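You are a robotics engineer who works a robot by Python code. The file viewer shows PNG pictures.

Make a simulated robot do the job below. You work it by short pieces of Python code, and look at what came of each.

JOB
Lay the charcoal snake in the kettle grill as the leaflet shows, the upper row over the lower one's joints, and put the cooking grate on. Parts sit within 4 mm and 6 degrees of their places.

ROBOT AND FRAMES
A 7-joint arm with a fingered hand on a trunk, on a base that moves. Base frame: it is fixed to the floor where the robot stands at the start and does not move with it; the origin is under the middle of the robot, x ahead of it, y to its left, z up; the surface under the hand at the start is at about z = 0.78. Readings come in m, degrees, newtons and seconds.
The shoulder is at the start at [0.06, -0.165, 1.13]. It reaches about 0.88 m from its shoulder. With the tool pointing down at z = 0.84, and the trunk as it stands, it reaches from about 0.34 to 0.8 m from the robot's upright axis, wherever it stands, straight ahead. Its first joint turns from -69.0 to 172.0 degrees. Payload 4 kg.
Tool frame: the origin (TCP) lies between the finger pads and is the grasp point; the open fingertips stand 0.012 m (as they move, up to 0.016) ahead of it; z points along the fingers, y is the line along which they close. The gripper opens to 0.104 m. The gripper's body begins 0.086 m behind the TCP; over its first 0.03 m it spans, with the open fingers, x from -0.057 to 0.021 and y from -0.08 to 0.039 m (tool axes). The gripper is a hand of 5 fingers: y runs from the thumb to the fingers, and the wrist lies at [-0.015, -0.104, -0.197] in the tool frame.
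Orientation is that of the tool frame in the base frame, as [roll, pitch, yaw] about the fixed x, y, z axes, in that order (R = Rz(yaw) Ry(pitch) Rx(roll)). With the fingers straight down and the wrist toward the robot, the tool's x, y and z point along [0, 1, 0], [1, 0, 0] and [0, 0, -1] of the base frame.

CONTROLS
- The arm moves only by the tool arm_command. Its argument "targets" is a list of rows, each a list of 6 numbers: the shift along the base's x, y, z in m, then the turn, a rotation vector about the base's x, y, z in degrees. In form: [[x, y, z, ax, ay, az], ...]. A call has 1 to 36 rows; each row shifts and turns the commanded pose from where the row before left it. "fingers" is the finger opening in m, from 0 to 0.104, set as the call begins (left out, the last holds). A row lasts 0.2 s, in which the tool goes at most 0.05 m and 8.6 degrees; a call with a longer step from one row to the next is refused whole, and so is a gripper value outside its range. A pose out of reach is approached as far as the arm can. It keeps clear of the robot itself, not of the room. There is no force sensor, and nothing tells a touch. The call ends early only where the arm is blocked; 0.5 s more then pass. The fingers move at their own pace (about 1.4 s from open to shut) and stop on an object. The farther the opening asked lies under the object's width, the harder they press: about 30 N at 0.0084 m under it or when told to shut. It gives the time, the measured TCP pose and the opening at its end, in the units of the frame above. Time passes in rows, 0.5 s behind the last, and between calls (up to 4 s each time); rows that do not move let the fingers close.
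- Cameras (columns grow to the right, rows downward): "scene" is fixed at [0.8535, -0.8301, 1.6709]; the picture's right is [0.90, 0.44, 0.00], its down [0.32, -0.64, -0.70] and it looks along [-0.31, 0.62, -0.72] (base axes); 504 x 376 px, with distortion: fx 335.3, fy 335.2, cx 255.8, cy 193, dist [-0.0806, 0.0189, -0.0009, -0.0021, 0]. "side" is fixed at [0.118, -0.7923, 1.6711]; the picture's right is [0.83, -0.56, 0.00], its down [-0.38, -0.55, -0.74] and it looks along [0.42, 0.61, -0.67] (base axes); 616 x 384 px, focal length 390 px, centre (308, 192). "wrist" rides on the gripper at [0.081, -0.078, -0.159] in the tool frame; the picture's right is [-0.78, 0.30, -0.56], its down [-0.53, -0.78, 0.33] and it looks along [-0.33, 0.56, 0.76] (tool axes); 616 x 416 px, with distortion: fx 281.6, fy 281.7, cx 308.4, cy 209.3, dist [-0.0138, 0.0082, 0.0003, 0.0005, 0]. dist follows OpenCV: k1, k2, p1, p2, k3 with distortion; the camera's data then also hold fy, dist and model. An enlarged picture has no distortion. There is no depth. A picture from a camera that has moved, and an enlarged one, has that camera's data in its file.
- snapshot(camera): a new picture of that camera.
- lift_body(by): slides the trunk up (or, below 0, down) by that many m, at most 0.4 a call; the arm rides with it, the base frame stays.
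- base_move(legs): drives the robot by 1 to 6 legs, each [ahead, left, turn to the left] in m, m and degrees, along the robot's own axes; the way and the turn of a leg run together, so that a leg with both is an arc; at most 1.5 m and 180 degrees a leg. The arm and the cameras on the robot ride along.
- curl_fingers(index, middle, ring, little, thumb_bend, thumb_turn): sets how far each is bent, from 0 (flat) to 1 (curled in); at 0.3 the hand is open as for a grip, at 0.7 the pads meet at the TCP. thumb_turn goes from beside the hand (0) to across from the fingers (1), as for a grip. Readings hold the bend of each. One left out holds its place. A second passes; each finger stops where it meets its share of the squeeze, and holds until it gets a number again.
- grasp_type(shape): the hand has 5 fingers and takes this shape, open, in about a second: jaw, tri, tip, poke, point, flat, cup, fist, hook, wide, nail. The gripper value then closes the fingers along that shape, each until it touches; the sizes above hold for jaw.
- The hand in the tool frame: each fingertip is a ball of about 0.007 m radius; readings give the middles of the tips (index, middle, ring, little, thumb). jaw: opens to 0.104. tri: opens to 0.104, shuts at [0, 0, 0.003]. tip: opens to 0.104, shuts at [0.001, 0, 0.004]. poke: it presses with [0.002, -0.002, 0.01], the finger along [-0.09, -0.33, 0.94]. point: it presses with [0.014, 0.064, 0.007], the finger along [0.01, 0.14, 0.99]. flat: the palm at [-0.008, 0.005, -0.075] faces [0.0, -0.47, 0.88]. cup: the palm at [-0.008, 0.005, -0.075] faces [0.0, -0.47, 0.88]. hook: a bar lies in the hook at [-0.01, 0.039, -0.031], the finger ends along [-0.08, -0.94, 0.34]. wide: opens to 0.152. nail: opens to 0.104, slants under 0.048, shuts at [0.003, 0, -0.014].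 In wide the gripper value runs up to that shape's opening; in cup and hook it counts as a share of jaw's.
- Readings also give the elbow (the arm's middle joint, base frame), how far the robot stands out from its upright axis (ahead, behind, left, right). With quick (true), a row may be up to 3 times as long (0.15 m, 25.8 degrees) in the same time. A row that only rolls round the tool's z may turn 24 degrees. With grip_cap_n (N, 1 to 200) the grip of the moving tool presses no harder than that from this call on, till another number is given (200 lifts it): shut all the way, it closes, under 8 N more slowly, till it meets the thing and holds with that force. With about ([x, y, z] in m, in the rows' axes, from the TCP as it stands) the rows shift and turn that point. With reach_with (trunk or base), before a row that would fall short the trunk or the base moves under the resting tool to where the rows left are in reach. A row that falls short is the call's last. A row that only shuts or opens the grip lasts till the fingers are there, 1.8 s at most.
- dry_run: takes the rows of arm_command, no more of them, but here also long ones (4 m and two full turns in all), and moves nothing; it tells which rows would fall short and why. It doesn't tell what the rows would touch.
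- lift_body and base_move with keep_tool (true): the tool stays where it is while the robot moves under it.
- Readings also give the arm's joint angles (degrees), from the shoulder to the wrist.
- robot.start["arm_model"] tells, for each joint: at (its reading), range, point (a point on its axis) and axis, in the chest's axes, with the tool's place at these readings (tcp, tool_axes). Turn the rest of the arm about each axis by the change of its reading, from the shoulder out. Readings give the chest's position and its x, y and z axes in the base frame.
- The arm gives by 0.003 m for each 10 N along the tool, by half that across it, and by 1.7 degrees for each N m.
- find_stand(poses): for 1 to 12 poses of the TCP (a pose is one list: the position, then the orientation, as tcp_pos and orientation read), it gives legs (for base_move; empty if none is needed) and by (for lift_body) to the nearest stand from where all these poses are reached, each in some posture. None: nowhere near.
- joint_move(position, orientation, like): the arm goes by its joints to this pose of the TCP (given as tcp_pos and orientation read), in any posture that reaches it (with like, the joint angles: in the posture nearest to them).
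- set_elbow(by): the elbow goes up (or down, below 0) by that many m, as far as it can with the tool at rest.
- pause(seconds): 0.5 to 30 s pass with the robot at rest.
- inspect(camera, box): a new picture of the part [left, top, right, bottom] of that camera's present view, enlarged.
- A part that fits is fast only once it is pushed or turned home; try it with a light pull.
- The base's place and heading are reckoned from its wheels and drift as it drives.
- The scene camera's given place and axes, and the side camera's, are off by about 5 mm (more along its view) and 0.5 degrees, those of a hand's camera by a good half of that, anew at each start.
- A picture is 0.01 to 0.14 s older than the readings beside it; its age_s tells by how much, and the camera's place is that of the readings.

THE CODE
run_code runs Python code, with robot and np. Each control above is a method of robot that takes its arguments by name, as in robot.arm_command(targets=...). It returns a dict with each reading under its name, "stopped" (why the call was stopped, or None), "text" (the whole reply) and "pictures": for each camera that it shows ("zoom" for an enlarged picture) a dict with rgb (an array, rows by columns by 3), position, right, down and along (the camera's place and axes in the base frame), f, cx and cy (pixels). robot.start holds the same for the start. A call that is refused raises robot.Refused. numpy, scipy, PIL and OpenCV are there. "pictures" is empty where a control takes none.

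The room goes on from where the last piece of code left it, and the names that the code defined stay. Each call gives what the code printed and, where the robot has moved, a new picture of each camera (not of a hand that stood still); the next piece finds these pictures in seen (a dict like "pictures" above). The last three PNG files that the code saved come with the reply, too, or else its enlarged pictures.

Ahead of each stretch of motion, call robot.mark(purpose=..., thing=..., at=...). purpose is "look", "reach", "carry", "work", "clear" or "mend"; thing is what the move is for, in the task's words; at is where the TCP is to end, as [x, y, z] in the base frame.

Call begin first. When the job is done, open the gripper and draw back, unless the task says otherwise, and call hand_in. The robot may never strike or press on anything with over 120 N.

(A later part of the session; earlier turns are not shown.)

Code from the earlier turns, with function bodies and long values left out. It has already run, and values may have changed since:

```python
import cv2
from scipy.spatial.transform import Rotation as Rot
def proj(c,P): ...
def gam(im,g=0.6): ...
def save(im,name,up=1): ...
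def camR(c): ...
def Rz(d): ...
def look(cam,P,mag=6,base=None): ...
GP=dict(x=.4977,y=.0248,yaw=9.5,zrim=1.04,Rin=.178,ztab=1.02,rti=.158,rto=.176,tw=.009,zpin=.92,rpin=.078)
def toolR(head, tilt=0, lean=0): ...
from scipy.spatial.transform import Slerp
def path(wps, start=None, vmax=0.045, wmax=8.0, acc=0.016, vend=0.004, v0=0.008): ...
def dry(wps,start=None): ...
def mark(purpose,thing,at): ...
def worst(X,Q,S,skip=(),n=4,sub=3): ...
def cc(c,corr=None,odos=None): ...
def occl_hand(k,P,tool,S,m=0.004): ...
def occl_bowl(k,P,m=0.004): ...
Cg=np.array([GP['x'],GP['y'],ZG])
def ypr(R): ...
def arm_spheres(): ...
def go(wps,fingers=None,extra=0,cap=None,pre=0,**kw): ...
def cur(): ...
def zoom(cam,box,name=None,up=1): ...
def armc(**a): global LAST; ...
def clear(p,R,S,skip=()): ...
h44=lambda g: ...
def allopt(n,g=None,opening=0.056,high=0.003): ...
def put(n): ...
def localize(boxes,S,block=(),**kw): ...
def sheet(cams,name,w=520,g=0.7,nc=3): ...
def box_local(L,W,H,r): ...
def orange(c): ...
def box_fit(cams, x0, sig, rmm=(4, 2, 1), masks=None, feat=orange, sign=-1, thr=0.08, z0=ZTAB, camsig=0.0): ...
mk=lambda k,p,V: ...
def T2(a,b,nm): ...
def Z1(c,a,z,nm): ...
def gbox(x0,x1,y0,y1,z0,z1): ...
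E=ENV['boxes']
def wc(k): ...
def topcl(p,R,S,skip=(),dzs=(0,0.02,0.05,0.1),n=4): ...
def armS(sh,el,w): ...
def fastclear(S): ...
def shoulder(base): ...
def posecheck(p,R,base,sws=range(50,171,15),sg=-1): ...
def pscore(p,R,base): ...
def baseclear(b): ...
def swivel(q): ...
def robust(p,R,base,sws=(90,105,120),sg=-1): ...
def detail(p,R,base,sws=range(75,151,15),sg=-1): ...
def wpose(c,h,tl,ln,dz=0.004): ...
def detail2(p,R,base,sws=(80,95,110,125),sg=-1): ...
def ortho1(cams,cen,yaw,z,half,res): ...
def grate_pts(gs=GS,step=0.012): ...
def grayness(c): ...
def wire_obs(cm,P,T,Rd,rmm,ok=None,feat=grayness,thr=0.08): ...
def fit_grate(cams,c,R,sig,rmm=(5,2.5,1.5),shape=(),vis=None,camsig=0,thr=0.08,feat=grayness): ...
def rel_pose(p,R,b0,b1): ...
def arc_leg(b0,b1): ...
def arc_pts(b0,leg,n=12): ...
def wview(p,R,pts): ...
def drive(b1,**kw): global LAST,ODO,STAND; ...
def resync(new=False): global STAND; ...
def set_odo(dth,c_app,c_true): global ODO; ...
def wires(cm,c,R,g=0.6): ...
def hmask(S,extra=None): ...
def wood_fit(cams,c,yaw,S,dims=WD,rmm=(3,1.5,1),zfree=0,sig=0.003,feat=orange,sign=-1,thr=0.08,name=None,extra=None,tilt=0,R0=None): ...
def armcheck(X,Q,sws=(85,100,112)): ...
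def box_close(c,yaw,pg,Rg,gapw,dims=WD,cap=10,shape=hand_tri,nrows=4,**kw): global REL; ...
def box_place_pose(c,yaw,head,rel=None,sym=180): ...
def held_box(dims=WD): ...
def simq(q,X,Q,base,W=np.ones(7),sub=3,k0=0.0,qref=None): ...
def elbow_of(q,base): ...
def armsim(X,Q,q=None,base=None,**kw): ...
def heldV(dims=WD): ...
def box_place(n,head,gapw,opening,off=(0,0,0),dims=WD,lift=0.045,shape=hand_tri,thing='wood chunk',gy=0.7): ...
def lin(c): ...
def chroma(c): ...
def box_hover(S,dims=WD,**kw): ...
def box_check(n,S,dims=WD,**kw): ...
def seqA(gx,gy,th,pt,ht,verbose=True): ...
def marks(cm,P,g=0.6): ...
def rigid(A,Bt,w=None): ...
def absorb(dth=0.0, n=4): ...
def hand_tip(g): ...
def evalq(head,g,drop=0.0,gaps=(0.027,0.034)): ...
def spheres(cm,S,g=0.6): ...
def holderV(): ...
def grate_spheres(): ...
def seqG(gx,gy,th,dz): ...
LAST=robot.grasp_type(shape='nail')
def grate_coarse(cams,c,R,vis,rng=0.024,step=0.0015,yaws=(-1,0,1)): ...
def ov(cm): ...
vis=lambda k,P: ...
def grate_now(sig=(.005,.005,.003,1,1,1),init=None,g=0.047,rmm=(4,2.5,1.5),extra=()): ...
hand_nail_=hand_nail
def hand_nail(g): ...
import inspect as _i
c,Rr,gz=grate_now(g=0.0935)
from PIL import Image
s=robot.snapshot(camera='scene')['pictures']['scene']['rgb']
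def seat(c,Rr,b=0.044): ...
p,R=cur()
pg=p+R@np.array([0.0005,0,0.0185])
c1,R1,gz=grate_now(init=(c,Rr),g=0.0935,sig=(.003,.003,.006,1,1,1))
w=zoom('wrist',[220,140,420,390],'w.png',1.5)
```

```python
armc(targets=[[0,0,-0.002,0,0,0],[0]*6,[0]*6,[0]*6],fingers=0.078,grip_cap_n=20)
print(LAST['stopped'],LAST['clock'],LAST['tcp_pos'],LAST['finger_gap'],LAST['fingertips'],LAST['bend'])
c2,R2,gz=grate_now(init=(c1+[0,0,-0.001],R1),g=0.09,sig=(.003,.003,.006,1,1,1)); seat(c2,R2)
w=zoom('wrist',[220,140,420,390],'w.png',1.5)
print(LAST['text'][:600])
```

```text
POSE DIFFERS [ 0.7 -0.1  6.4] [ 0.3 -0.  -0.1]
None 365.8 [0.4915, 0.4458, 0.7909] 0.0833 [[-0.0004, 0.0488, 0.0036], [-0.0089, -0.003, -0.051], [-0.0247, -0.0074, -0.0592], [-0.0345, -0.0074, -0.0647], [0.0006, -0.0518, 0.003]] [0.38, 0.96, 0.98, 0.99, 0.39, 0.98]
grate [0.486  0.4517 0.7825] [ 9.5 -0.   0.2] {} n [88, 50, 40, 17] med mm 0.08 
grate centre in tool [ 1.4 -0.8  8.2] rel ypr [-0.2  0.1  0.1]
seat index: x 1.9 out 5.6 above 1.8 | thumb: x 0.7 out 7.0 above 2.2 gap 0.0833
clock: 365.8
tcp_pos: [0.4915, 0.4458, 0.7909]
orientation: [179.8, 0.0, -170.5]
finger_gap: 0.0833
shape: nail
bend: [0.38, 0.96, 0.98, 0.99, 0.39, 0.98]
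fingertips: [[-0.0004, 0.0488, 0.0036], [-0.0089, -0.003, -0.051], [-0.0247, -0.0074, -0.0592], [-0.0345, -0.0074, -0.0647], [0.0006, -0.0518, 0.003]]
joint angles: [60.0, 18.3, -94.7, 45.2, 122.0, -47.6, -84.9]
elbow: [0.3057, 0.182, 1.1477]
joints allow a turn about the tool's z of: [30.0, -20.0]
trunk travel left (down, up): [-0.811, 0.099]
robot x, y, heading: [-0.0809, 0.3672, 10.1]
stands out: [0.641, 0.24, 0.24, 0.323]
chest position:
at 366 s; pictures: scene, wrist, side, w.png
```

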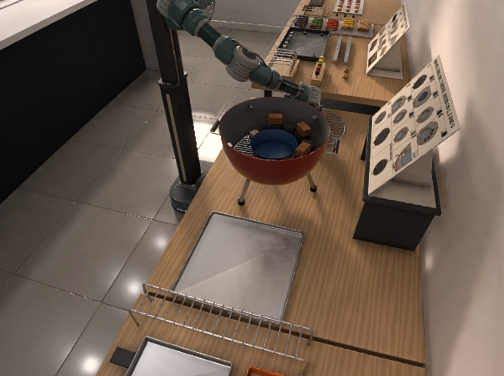

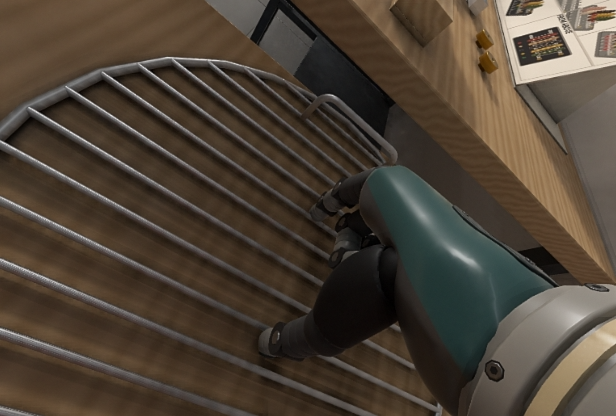

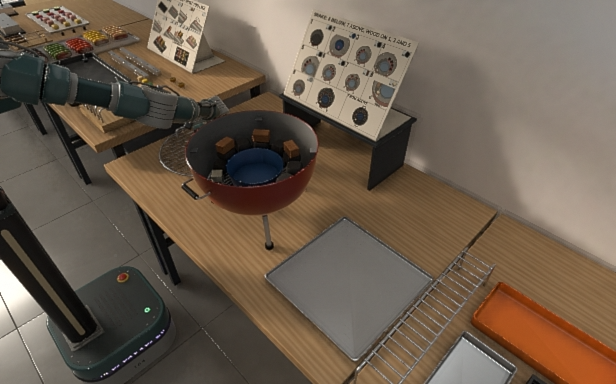

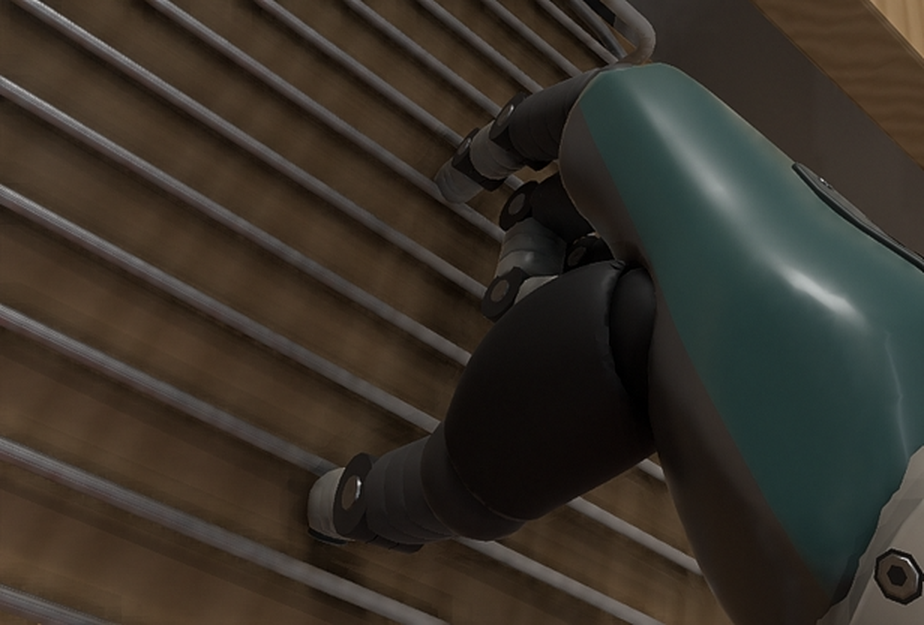

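```python
p,R=cur()
mark('carry','cooking grate',p+[0,0,0.012])
armc(targets=[[0,0,0.002,0,0,0],[0,0,0.003,0,0,0],[0,0,0.003,0,0,0],[0,0,0.003,0,0,0],[0,0,0.003,0,0,0],[0,0,0.002,0,0,0]])
print(LAST['stopped'],LAST['clock'],LAST['tcp_pos'],LAST['finger_gap'],LAST['fingertips'],LAST['bend'])
for dz in (0,0.011):
    c3,R3,gz=grate_now(init=(c2+[0,0,dz],R2),g=0.09,sig=(.003,.003,.006,2,2,2)); seat(c3,R3)
w=zoom('wrist',[220,140,420,390],'w.png',1.5)
```

```text
POSE DIFFERS [-1.2 -1.4 -7.5] [-0.4  0.1  0.1]
None 367.5 [0.4901, 0.4445, 0.7987] 0.0773 [[0.0003, 0.0454, 0.0046], [-0.0095, -0.0037, -0.0479], [-0.0246, -0.0084, -0.057], [-0.0361, -0.0075, -0.0617], [-0.0003, -0.0455, 0.003]] [0.4, 0.93, 0.96, 0.97, 0.4, 1.0]
grate [0.4856 0.452  0.7816] [ 9.4 -0.   0.1] {} n [96, 55, 37, 17] med mm 0.07 
grate centre in tool [ 0.3  0.8 17.6] rel ypr [-0.1 -0.  -0.2]
seat index: x 0.1 out 0.6 above 10.0 | thumb: x 0.6 out 2.3 above 11.9 gap 0.0773
grate [0.4855 0.452  0.7816] [ 9.4 -0.1  0.2] {} n [96, 56, 41, 17] med mm 0.08 
grate centre in tool [ 0.5  0.8 17.6] rel ypr [-0.1 -0.1 -0.3]
seat index: x 0.2 out 0.6 above 9.9 | thumb: x 0.7 out 2.3 above 12.0 gap 0.0773
at 367 s; pictures: scene, wrist, side, w.png
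```

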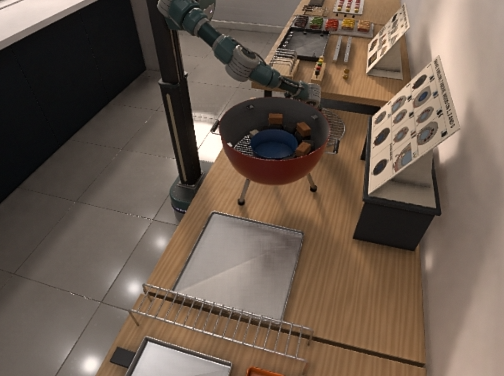

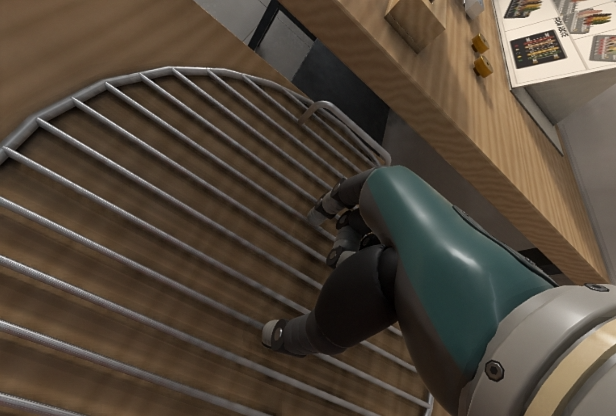

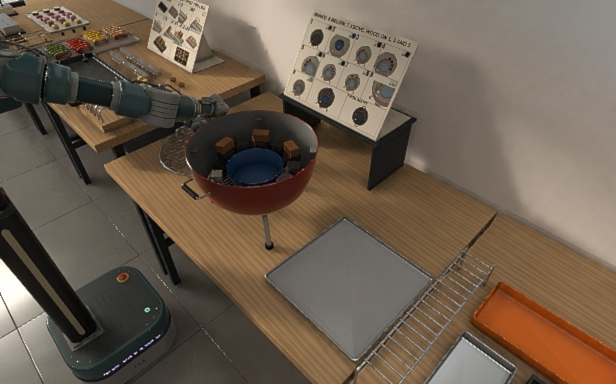

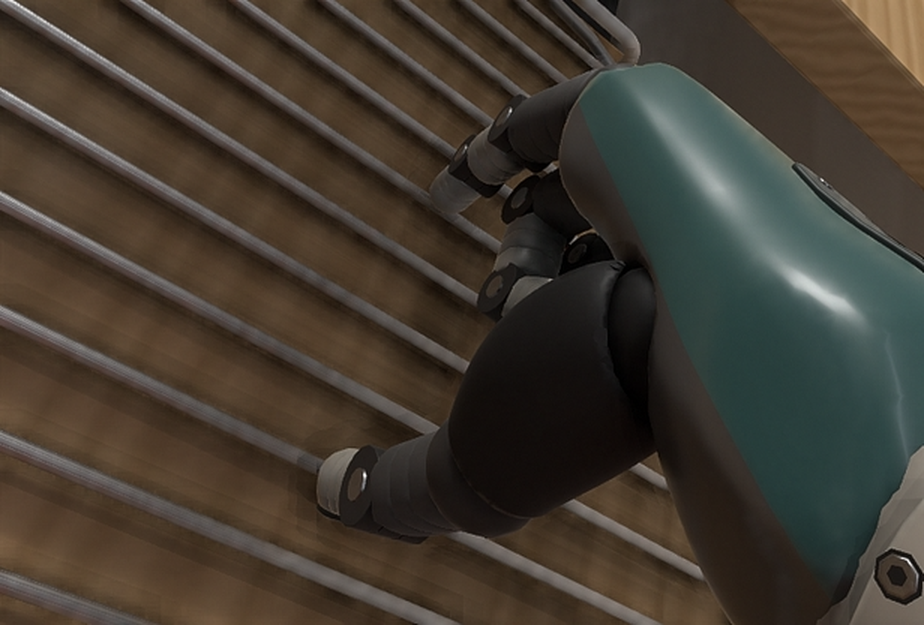

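```python
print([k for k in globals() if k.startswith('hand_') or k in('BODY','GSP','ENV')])
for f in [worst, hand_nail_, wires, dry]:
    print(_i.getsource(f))
for k,v in E.items():
    if not (k[0] in 'LUW' and k[1:].isdigit()): print(k,[np.round(a,3).tolist() if np.ndim(a)<2 else ypr(a).round(1).tolist() for a in v])
print(GP,Cg)
```

```text
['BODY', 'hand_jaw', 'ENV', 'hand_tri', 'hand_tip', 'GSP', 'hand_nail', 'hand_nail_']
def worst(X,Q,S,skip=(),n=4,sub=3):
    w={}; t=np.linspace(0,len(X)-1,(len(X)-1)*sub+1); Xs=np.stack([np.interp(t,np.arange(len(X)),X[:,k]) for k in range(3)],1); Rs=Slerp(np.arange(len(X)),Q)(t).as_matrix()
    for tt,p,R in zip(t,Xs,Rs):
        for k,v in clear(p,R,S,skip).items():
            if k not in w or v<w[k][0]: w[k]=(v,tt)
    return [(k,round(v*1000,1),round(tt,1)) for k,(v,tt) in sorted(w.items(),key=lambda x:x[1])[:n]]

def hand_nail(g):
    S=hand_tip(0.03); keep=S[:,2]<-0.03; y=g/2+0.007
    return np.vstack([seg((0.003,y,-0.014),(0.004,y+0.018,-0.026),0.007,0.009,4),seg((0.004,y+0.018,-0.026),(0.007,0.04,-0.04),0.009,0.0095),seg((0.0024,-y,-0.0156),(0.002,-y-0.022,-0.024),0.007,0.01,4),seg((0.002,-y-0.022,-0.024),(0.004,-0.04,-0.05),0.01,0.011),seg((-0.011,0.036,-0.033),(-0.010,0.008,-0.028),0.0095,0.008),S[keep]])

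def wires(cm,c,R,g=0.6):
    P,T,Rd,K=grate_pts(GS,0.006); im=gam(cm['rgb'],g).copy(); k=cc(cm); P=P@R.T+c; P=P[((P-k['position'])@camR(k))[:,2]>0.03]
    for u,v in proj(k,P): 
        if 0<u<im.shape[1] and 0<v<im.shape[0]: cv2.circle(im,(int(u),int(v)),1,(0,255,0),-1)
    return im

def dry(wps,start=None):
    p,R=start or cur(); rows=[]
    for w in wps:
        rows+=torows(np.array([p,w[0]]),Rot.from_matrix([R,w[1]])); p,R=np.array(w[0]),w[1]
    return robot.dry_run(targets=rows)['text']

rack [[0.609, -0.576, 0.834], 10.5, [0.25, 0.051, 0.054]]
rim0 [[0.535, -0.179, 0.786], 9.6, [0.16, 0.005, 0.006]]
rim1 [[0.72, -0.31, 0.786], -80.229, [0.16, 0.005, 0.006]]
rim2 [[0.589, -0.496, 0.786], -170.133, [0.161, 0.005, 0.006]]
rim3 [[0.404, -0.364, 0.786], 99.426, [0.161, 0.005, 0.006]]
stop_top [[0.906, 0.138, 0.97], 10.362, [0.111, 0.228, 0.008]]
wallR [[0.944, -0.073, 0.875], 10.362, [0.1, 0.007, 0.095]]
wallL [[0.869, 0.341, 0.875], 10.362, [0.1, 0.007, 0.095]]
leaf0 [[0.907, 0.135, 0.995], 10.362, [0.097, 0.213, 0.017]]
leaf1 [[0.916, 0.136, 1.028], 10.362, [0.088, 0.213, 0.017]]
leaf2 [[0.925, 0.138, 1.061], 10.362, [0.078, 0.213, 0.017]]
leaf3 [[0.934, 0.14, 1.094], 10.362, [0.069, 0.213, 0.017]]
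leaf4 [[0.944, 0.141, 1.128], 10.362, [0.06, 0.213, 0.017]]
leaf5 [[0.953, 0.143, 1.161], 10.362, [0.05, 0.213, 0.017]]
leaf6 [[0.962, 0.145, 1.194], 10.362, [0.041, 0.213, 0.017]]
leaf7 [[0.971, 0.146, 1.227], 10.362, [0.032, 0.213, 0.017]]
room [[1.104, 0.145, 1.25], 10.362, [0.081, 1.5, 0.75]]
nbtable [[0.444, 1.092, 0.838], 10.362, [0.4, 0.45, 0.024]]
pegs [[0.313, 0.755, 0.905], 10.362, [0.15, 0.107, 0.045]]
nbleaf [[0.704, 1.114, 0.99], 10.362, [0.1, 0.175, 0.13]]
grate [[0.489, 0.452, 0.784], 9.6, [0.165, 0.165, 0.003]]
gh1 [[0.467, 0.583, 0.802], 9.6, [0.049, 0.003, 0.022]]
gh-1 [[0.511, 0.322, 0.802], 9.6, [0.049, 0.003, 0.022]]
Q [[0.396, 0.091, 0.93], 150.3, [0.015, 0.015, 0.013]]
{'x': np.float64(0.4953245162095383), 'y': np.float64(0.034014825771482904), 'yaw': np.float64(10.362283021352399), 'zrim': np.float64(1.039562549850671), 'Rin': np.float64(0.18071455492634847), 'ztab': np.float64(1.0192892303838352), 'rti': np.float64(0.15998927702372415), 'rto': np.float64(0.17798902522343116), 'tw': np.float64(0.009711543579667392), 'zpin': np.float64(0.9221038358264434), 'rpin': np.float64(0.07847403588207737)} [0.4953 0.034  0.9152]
at 367 s; pictures: none, as the robot has not moved
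```

```python
Rg_=Rz(GP['yaw']); G0=np.array([GP['x'],GP['y'],0])
toG=lambda P:(np.array(P)-G0)@Rg_
frG=lambda P:np.array(P)@Rg_.T+G0
print('grate',toG(c3))
def lines(cm,segs,g=0.6,col=(0,255,0)):
    im=gam(cm['rgb'],g).copy(); k=cc(cm)
    for a,b in segs:
        P=np.linspace(frG(a),frG(b),int(np.linalg.norm(np.array(a)-b)/0.01)+2); P=P[((P-k['position'])@camR(k))[:,2]>0.03]
        for u,v in proj(k,P):
            if 0<u<im.shape[1] and 0<v<im.shape[0]: cv2.circle(im,(int(u),int(v)),1,col,-1)
    return im
segs=[((-0.26,0.599,0.86),(0.54,0.599,0.86)),((-0.26,0.599,0.82),(0.54,0.599,0.82)),((-0.1,0.64,0.86),(0.25,0.64,0.86))]
zw=zoom('wrist',[170,0,616,300]); zs=look('side',frG((0.0,0.6,0.85)),3.2); zc=look('scene',frG((0.1,0.6,0.85)),3)
save(lines(zw,segs),'w.png',2); save(lines(zs,segs),'s.png',2); save(lines(zc,segs),'sc.png',2)
print(zw['rgb'].shape,zs['rgb'].shape,zc['rgb'].shape)
```

```text
grate [0.0655 0.4129 0.7816]
(417, 616, 3) (384, 616, 3) (376, 504, 3)
at 367 s; pictures: w.png, s.png, sc.png
```

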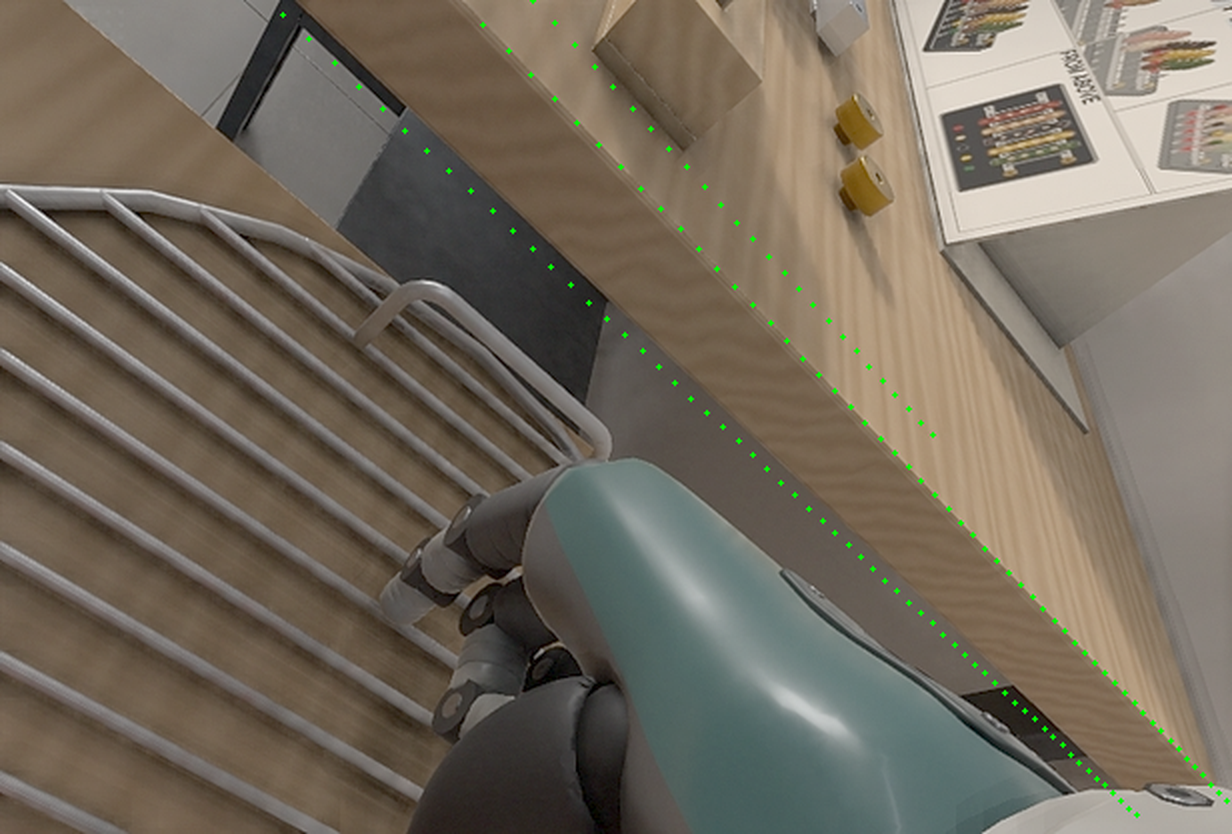

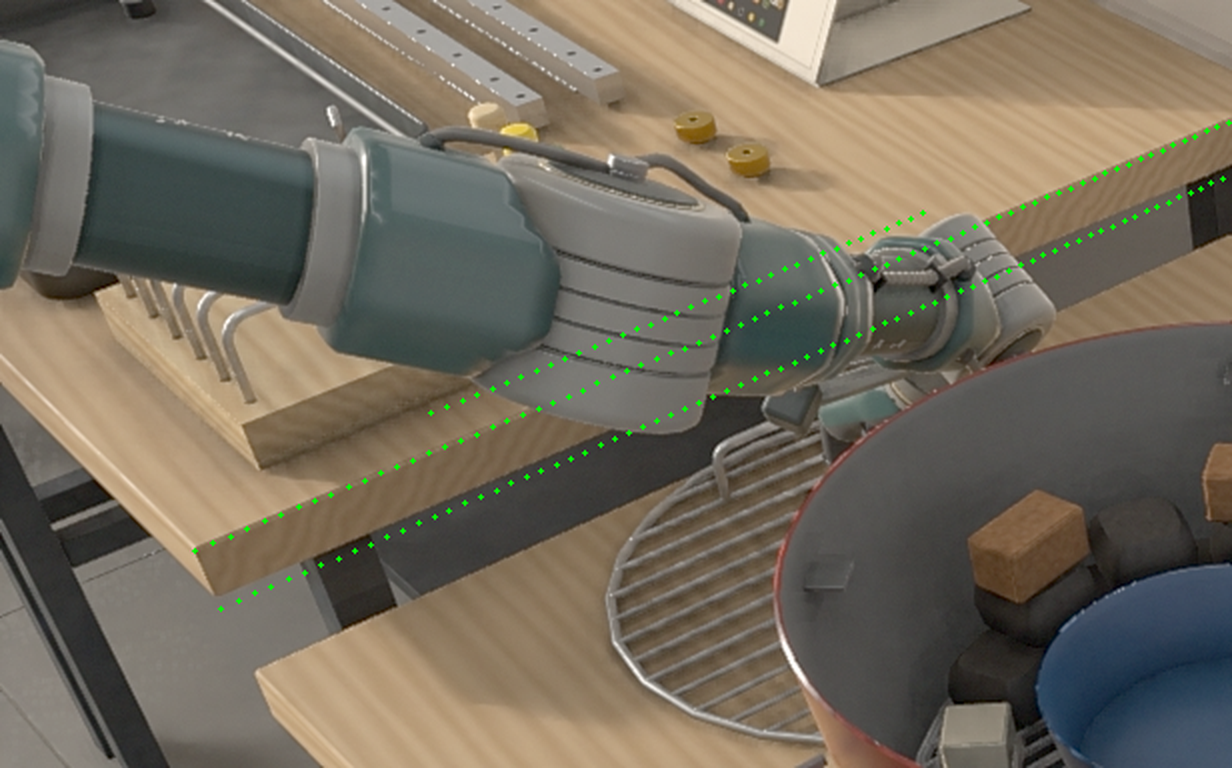

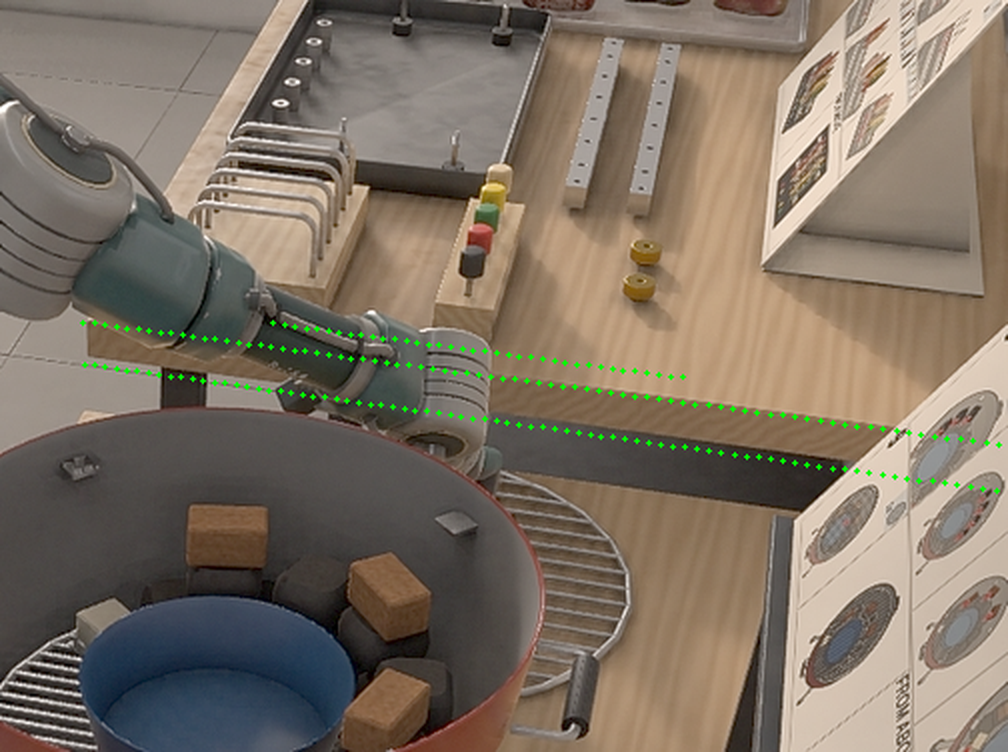

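```python
CGa,RGa=c3.copy(),Rz(9.4)
hd=99.4
RH=toolR(hd,0,15); print('tool z',RH[:,2].round(3),'tool y',RH[:,1].round(3))
H0=CGa+RGa@np.array([0,0.132,0.0376]); PV=CGa+RGa@np.array([0,-0.173,0])
def tilted(th,drag):
    Rr=RGa@Rot.from_euler('x',th,degrees=True).as_matrix(); pv=PV+RGa[:,1]*drag
    return pv+Rr@np.array([0,0.173,0]),Rr
def hpos(th,drag,zb=-0.004):
    c_,R_=tilted(th,drag); return c_+R_@np.array([0,0.132,0.0376])-RH@np.array([0.0005,0,zb])
p,R=cur(); ph=hpos(0,0,-0.0085)
wpA=[(p+[0,0,0.055]+RGa[:,1]*0.03,Slerp([0,1],Rot.from_matrix([R,RH]))(0.4).as_matrix(),0.03),(ph-RH[:,2]*0.048,RH,0.025),(ph,RH,0,0.02)]
X,Q=path(wpA); print(len(X)); print(worst(X,Q,hand_tip(0.024),skip=('gh1',),n=5)); print(worst(X[:5],Q[:5],hand_tip(0.104),n=5))
wpB=[(hpos(0,0),RH,0),(hpos(6,0),RH,0.01),(hpos(12,0),RH,0.01),(hpos(17,0),RH,0.012),(hpos(17,0.046),RH,0.008),(hpos(14.8,0.048,-0.007),RH,0)]
X2,Q2=path(wpB,start=(ph,RH),vmax=0.02); print(len(X2),worst(X2,Q2,hand_tip(0.0),skip=('gh1','grate'),n=5))
print(dry(wpA+wpB))
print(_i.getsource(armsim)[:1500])
cT,RT=tilted(14.8,0.048); print(toG(cT),toG(cT+RT@[0,0.176,0]),toG(cT+RT@[0,0.148,-0.003]))
```

```text
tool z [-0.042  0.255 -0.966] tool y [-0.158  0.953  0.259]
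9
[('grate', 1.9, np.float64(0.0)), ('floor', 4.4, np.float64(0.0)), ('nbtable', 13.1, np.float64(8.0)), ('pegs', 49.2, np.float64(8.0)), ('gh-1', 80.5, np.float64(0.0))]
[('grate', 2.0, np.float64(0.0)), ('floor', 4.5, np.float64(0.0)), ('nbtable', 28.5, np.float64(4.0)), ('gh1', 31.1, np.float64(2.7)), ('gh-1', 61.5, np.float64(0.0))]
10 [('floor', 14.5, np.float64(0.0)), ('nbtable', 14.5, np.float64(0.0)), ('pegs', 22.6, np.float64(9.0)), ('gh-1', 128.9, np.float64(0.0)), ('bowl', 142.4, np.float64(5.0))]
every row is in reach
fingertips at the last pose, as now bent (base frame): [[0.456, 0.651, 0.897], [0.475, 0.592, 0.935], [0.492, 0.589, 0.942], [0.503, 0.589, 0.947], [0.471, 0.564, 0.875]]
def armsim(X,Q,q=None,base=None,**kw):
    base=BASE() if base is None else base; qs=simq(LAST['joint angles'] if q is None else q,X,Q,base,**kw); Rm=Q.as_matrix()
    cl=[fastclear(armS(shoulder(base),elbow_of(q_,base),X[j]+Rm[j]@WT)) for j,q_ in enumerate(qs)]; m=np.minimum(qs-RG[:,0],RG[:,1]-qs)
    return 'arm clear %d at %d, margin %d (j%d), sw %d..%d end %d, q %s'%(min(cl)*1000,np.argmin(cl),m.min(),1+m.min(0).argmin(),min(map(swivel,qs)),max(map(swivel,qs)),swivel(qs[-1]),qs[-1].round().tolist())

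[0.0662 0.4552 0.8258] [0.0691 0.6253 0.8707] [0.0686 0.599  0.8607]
at 367 s; pictures: scene, wrist, side
```

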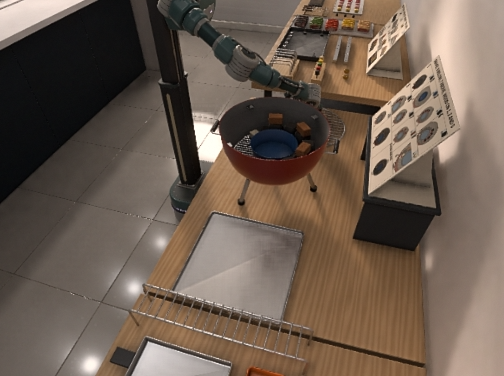

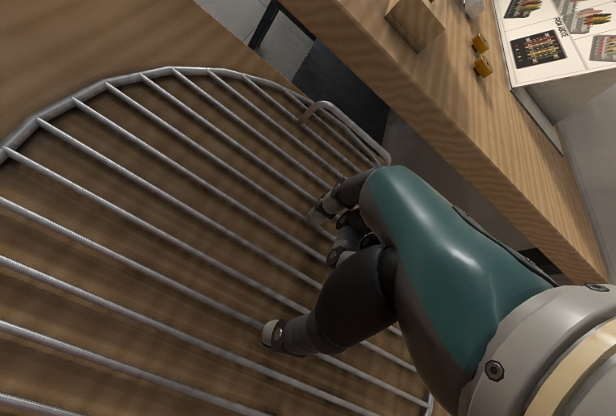

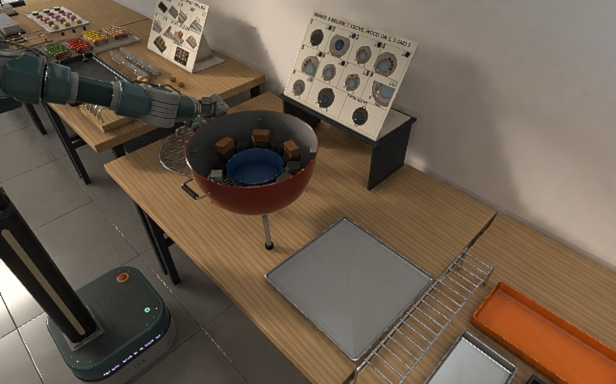

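```python
print(armsim(X,Q))
# clearance to the handle's top bar along the approach with the opening as it will be
hb=np.linspace(H0-RGa[:,0]*0.045,H0+RGa[:,0]*0.045,31)
for j in range(len(X)):
    g=max(0.024,0.104-0.074*0.2*j*0.9); Sx=hand_tip(g); P=X[j]+Sx[:,:3]@Q[j].as_matrix().T
    d=(np.linalg.norm(P[:,None]-hb[None],axis=2)-Sx[:,3:4]).min()-0.003
    print(j,round(g,3),round(d*1000,1),{k:round(v*1000) for k,v in clear(X[j],Q[j].as_matrix(),Sx,()).items() if k in('nbtable','grate','pegs')})
```

```text
arm clear 36 at 0, margin 28 (j2), sw 77..92 end 77, q [56.0, 6.0, -84.0, 35.0, 129.0, -49.0, -94.0]
0 0.104 67.5 {'nbtable': 122, 'pegs': 169, 'grate': 2}
1 0.091 63.8 {'nbtable': 120, 'pegs': 162, 'grate': 14}
2 0.077 57.3 {'nbtable': 111, 'pegs': 148, 'grate': 37}
3 0.064 42.3 {'nbtable': 81, 'pegs': 116, 'grate': 52}
4 0.051 31.2 {'nbtable': 51, 'pegs': 85, 'grate': 52}
5 0.037 27.2 {'nbtable': 31, 'pegs': 66, 'grate': 48}
6 0.024 13.6 {'nbtable': 22, 'pegs': 56, 'grate': 35}
7 0.024 8.4 {'nbtable': 16, 'pegs': 51, 'grate': 17}
8 0.024 10.1 {'nbtable': 13, 'pegs': 49, 'grate': 9}
at 367 s; pictures: none, as the robot has not moved
```

```python
mark('mend','cooking grate',ph)
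LAST=robot.grasp_type(shape='tip'); print(LAST['finger_gap'],LAST['fingertips'])
go(wpA,fingers=0.024)
print(LAST['clock'],LAST['finger_gap'],LAST['fingertips'])
def grate_at(init,g,sig=(.003,.003,.003,1,1,1),boxes=((0,0,310,210),(0,205,310,416),(200,60,420,210),(280,280,480,416)),extra=(),rmm=(4,2.5,1.5)):
    gz=[zoom('wrist',b) for b in boxes]+list(extra); Sn=np.vstack([hand_tip(g),arm_spheres()]); tool=cur()
    vis=lambda k,P:~occl_hand(k,P,tool,Sn,0.004)&(~occl_bowl(k,P,0.004))
    c,Rr,_=fit_grate(gz,init[0],init[1],sig,rmm=rmm,vis=vis); p,R=cur()
    print(' centre in tool',(R.T@(c-p)*1000).round(1),'handle in tool',(R.T@(c+Rr@[0,0.132,0.0376]-p)*1000).round(1),'rel ypr',ypr(R.T@Rr@toolR(90)).round(2),'G',toG(c)); return c,Rr,gz
c4,R4,gz=grate_at((CGa,RGa),0.024)
zz=zoom('wrist',[100,100,500,416]); save(wires(zz,c4,R4),'w.png',2)
```

```text
0.0921 [[-0.0002, 0.0583, 0.002], [-0.0093, -0.0046, -0.0475], [-0.025, -0.0067, -0.0565], [-0.0361, -0.0075, -0.0617], [-0.0001, -0.0591, 0.0016]]
370.5 0.0227 [[-0.0004, 0.0168, 0.004], [-0.0093, -0.0046, -0.0475], [-0.025, -0.0067, -0.0565], [-0.0373, -0.0082, -0.0621], [-0.0006, -0.018, 0.0023]]
grate [0.4861 0.4515 0.7822] [ 9.4 -0.   0.3] {} n [41, 18] med mm 0.07 
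 centre in tool [   0.6 -138.5   -8.1] handle in tool [  0.4  -1.3 -10.5] rel ypr [ 0.1  0.1 14.9] G [0.066  0.4123 0.7822]
at 370 s; pictures: scene, wrist, side, w.png
```

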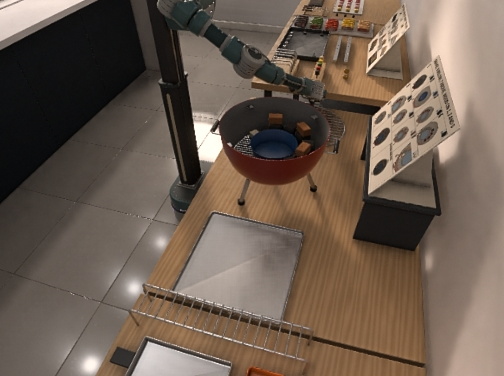

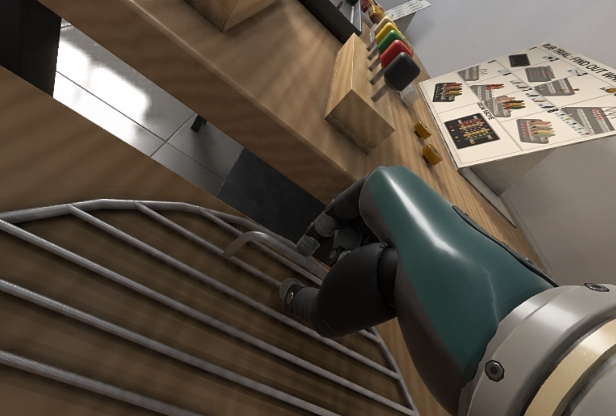

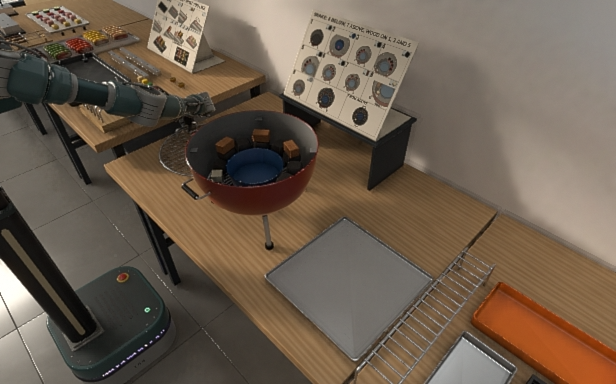

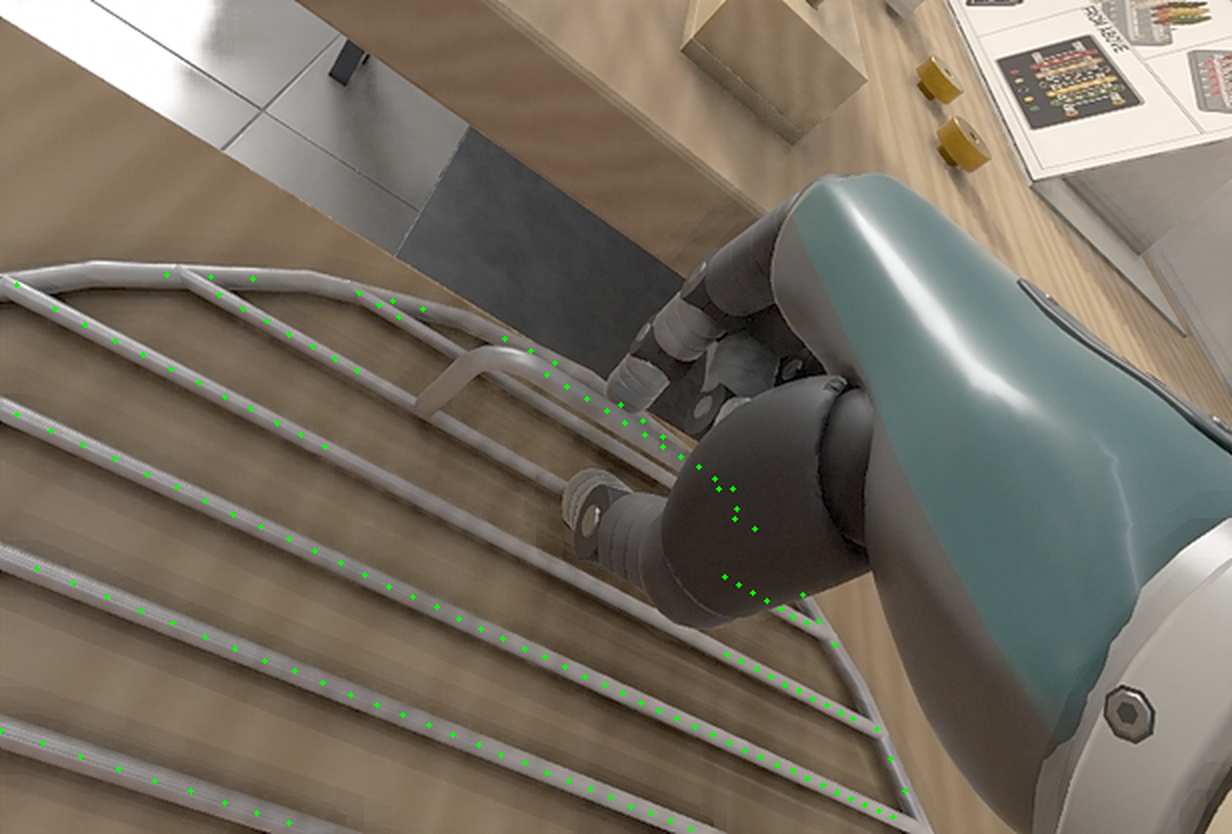

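```python
zz=zoom('wrist',[210,200,350,310]); im=gam(zz['rgb'],0.6).copy(); k=cc(zz); p,R=cur()
for P,col in ((np.linspace(c4+R4@[-0.045,0.132,0.0376],c4+R4@[0.045,0.132,0.0376],19),(0,255,0)),(np.array([p+R@np.array(LAST['fingertips'][j]) for j in (0,4)]),(255,0,0))):
    for u,v in proj(k,P): cv2.circle(im,(int(u),int(v)),1,col,-1)
save(im,'w.png',2)
zs=look('side',c4+R4@[0,0.132,0.0376],6); im=gam(zs['rgb'],0.6).copy(); k=cc(zs)
for P,col in ((np.linspace(c4+R4@[-0.045,0.132,0.0376],c4+R4@[0.045,0.132,0.0376],19),(0,255,0)),(np.array([p+R@np.array(LAST['fingertips'][j]) for j in (0,4)]),(255,0,0))):
    for u,v in proj(k,P): cv2.circle(im,(int(u),int(v)),1,col,-1)
save(im,'s.png',2)
```

```text
at 370 s; pictures: w.png, s.png
```

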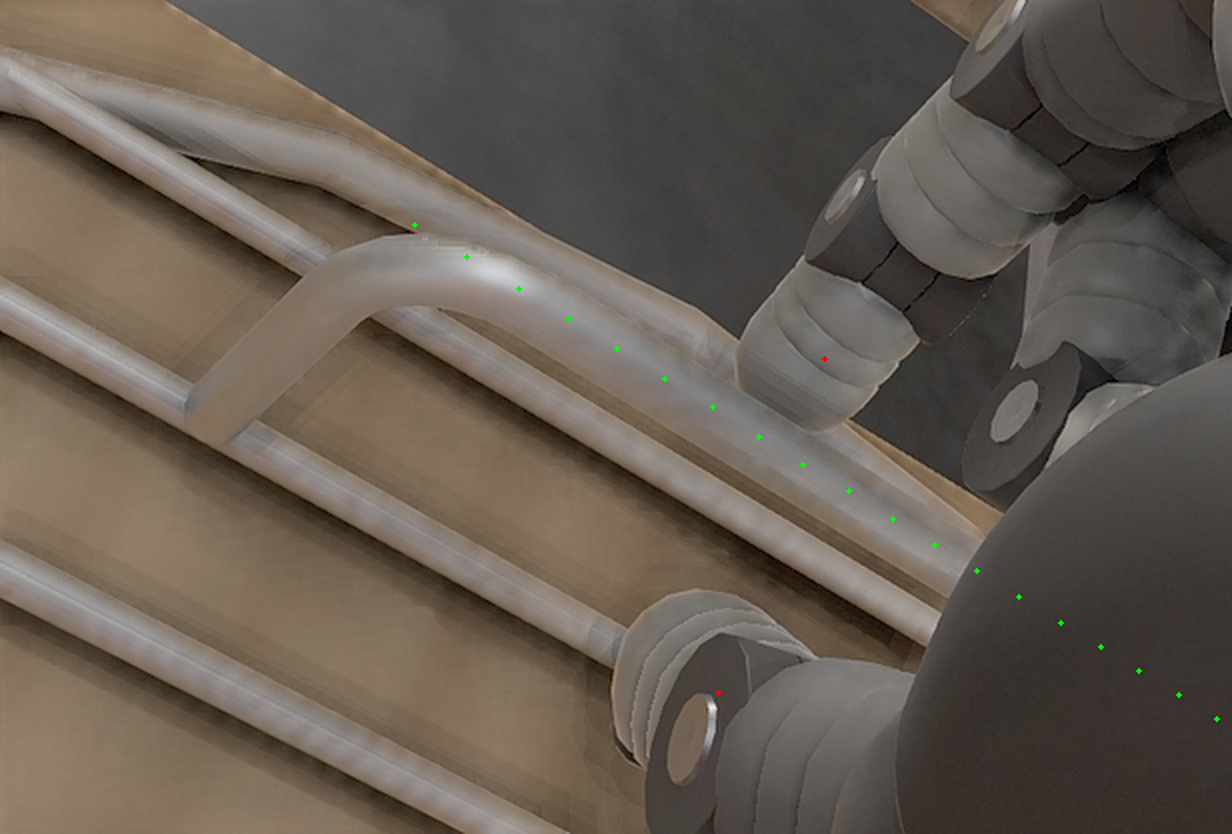

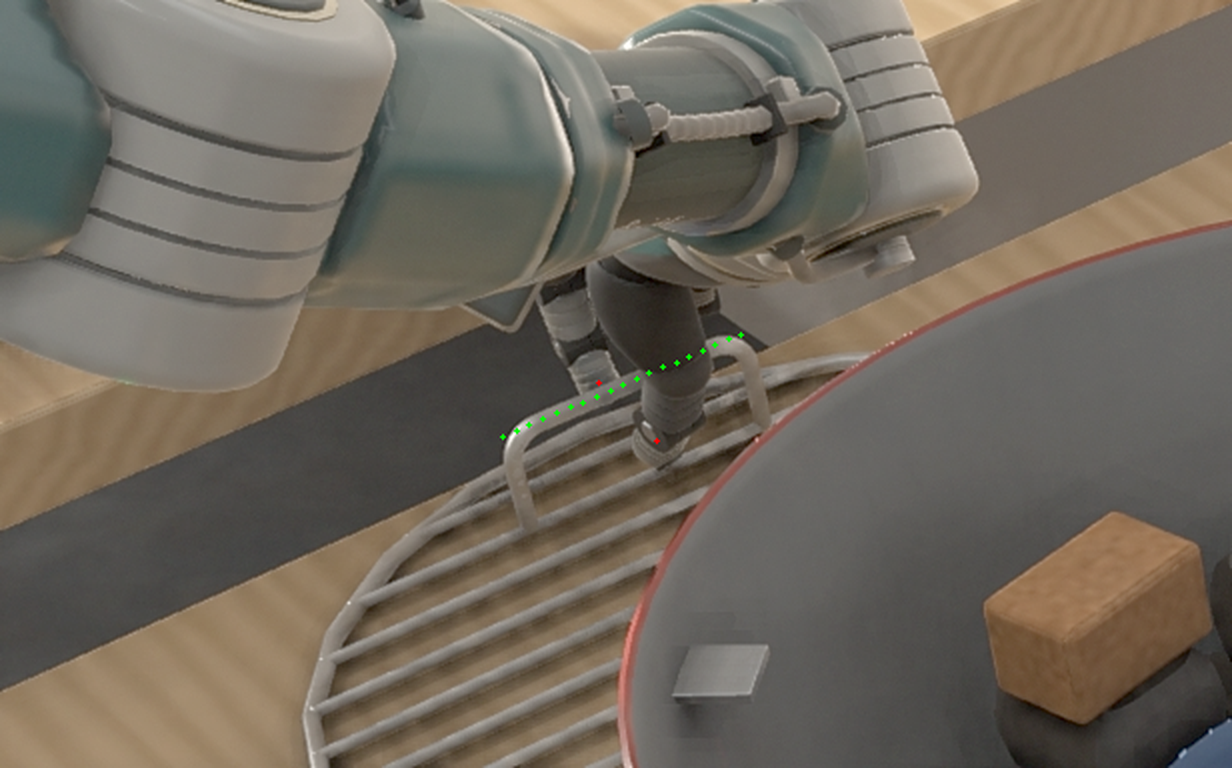

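```python
armc(targets=[[0]*6],fingers=0.0,grip_cap_n=25)
print(LAST['clock'],LAST['finger_gap'],LAST['fingertips'],LAST['stopped'])
c5,R5,gz=grate_at((c4,R4),0.0)
zz=zoom('wrist',[210,200,350,310]); save(gam(zz['rgb'],0.6),'w.png',2)
zs=look('side',c4+R4@[0,0.132,0.0376],6); save(gam(zs['rgb'],0.6),'s.png',2)
```

```text
371.8 0.0 [[0.0024, 0.0028, 0.004], [-0.0092, -0.0043, -0.0482], [-0.025, -0.0067, -0.0565], [-0.0355, -0.0078, -0.0631], [0.0001, -0.0063, 0.0032]] None
grate [0.4859 0.4519 0.7816] [9.4 0.  0.4] {} n [40, 18] med mm 0.07 
 centre in tool [   0.8 -138.3   -7.4] handle in tool [ 0.5 -1.1 -9.9] rel ypr [ 0.1  0.2 14.8] G [0.0659 0.4127 0.7816]
at 372 s; pictures: scene, wrist, side, w.png, s.png
```

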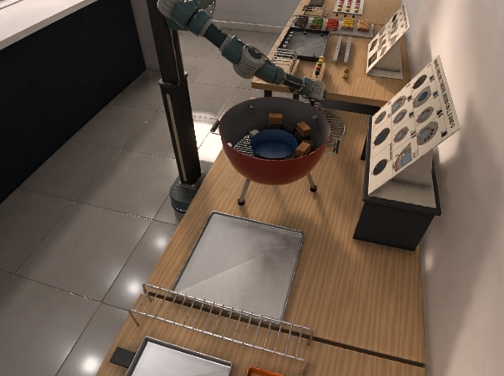

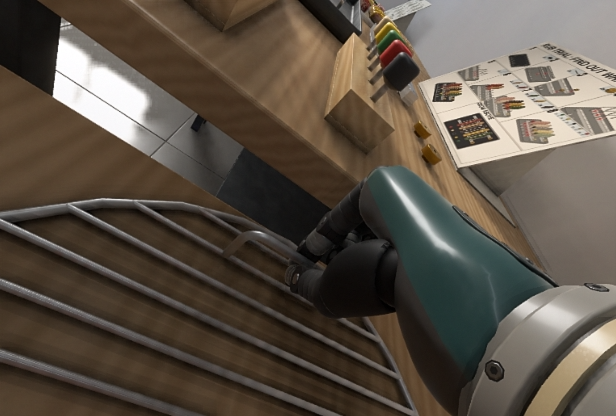

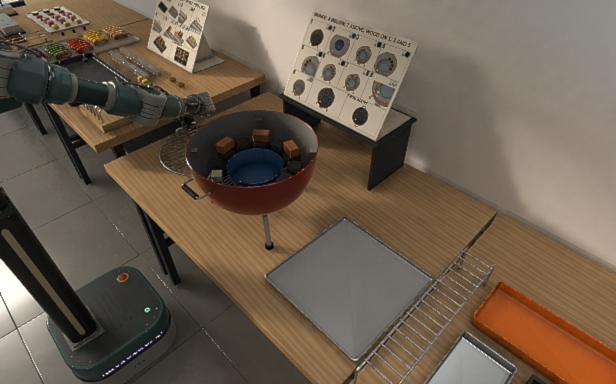

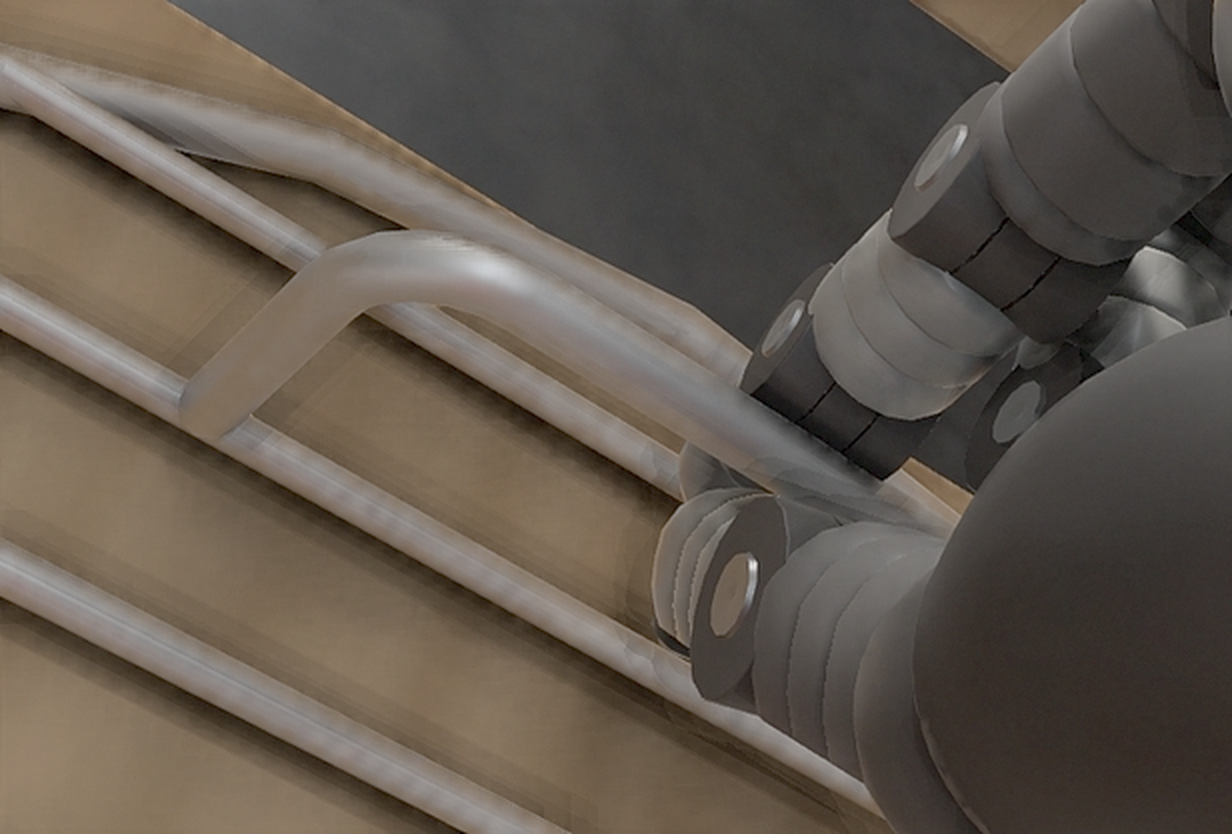

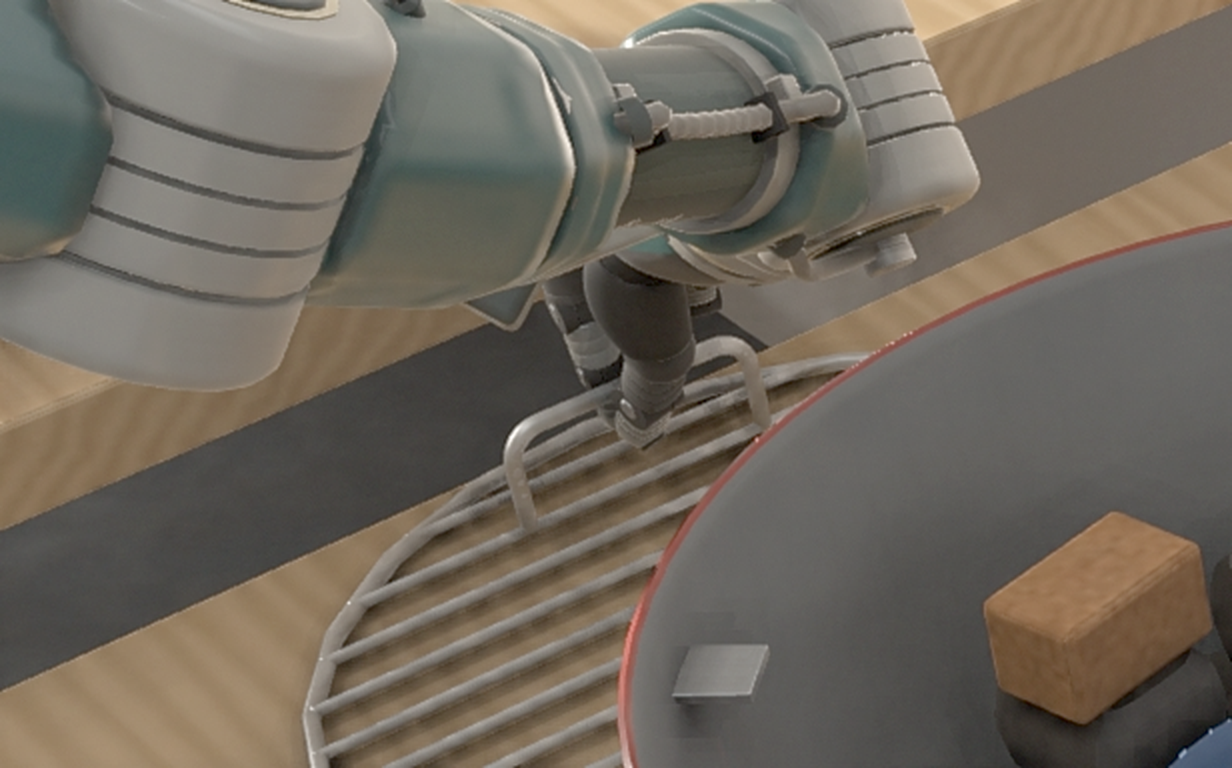

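```python
CGa=(c4+c5)/2; PV=CGa+RGa@np.array([0,-0.173,0])
def hpos(th,drag,zb=-0.005):
    c_,R_=tilted(th,drag); return c_+R_@np.array([0,0.132,0.0376])-RH@np.array([0.0005,-0.0013,zb])
p,R=cur(); print((p-hpos(0,0,-0.0099))*1000)
mark('carry','cooking grate',hpos(17.3,0.0))
go([(hpos(0.5,0),RH,0.003,0.006),(hpos(6,0),RH,0.012),(hpos(12,0),RH,0.012),(hpos(17.3,0.0),RH,0)],vmax=0.018,v0=0.004,acc=0.008)
print(LAST['clock'],LAST['finger_gap'],LAST['fingertips'])
c6,R6,gz=grate_at(tilted(17,0),0.0,sig=(.004,.004,.004,2,2,2))
zz=zoom('wrist',[0,60,500,416]); save(wires(zz,c6,R6),'w.png',2)
zs=look('side',c6,4); save(wires(zs,c6,R6),'s.png',2)
```

```text
[ 0.0461 -0.209   0.437 ]
373.9 0.0 [[0.0014, 0.0008, 0.0032], [-0.0098, -0.0019, -0.0589], [-0.0249, -0.0044, -0.0656], [-0.037, -0.0053, -0.0698], [-0.0028, -0.0047, 0.0024]]
grate [0.4878 0.4439 0.8371] [ 9.9 -0.  18.5] {} n [47, 19] med mm 0.04 
 centre in tool [  -0.5 -130.5   34.6] handle in tool [  0.8  -1.  -10.9] rel ypr [-0.5  0.  -3.4] G [0.0664 0.4046 0.8371]
at 374 s; pictures: scene, wrist, side, w.png, s.png
```

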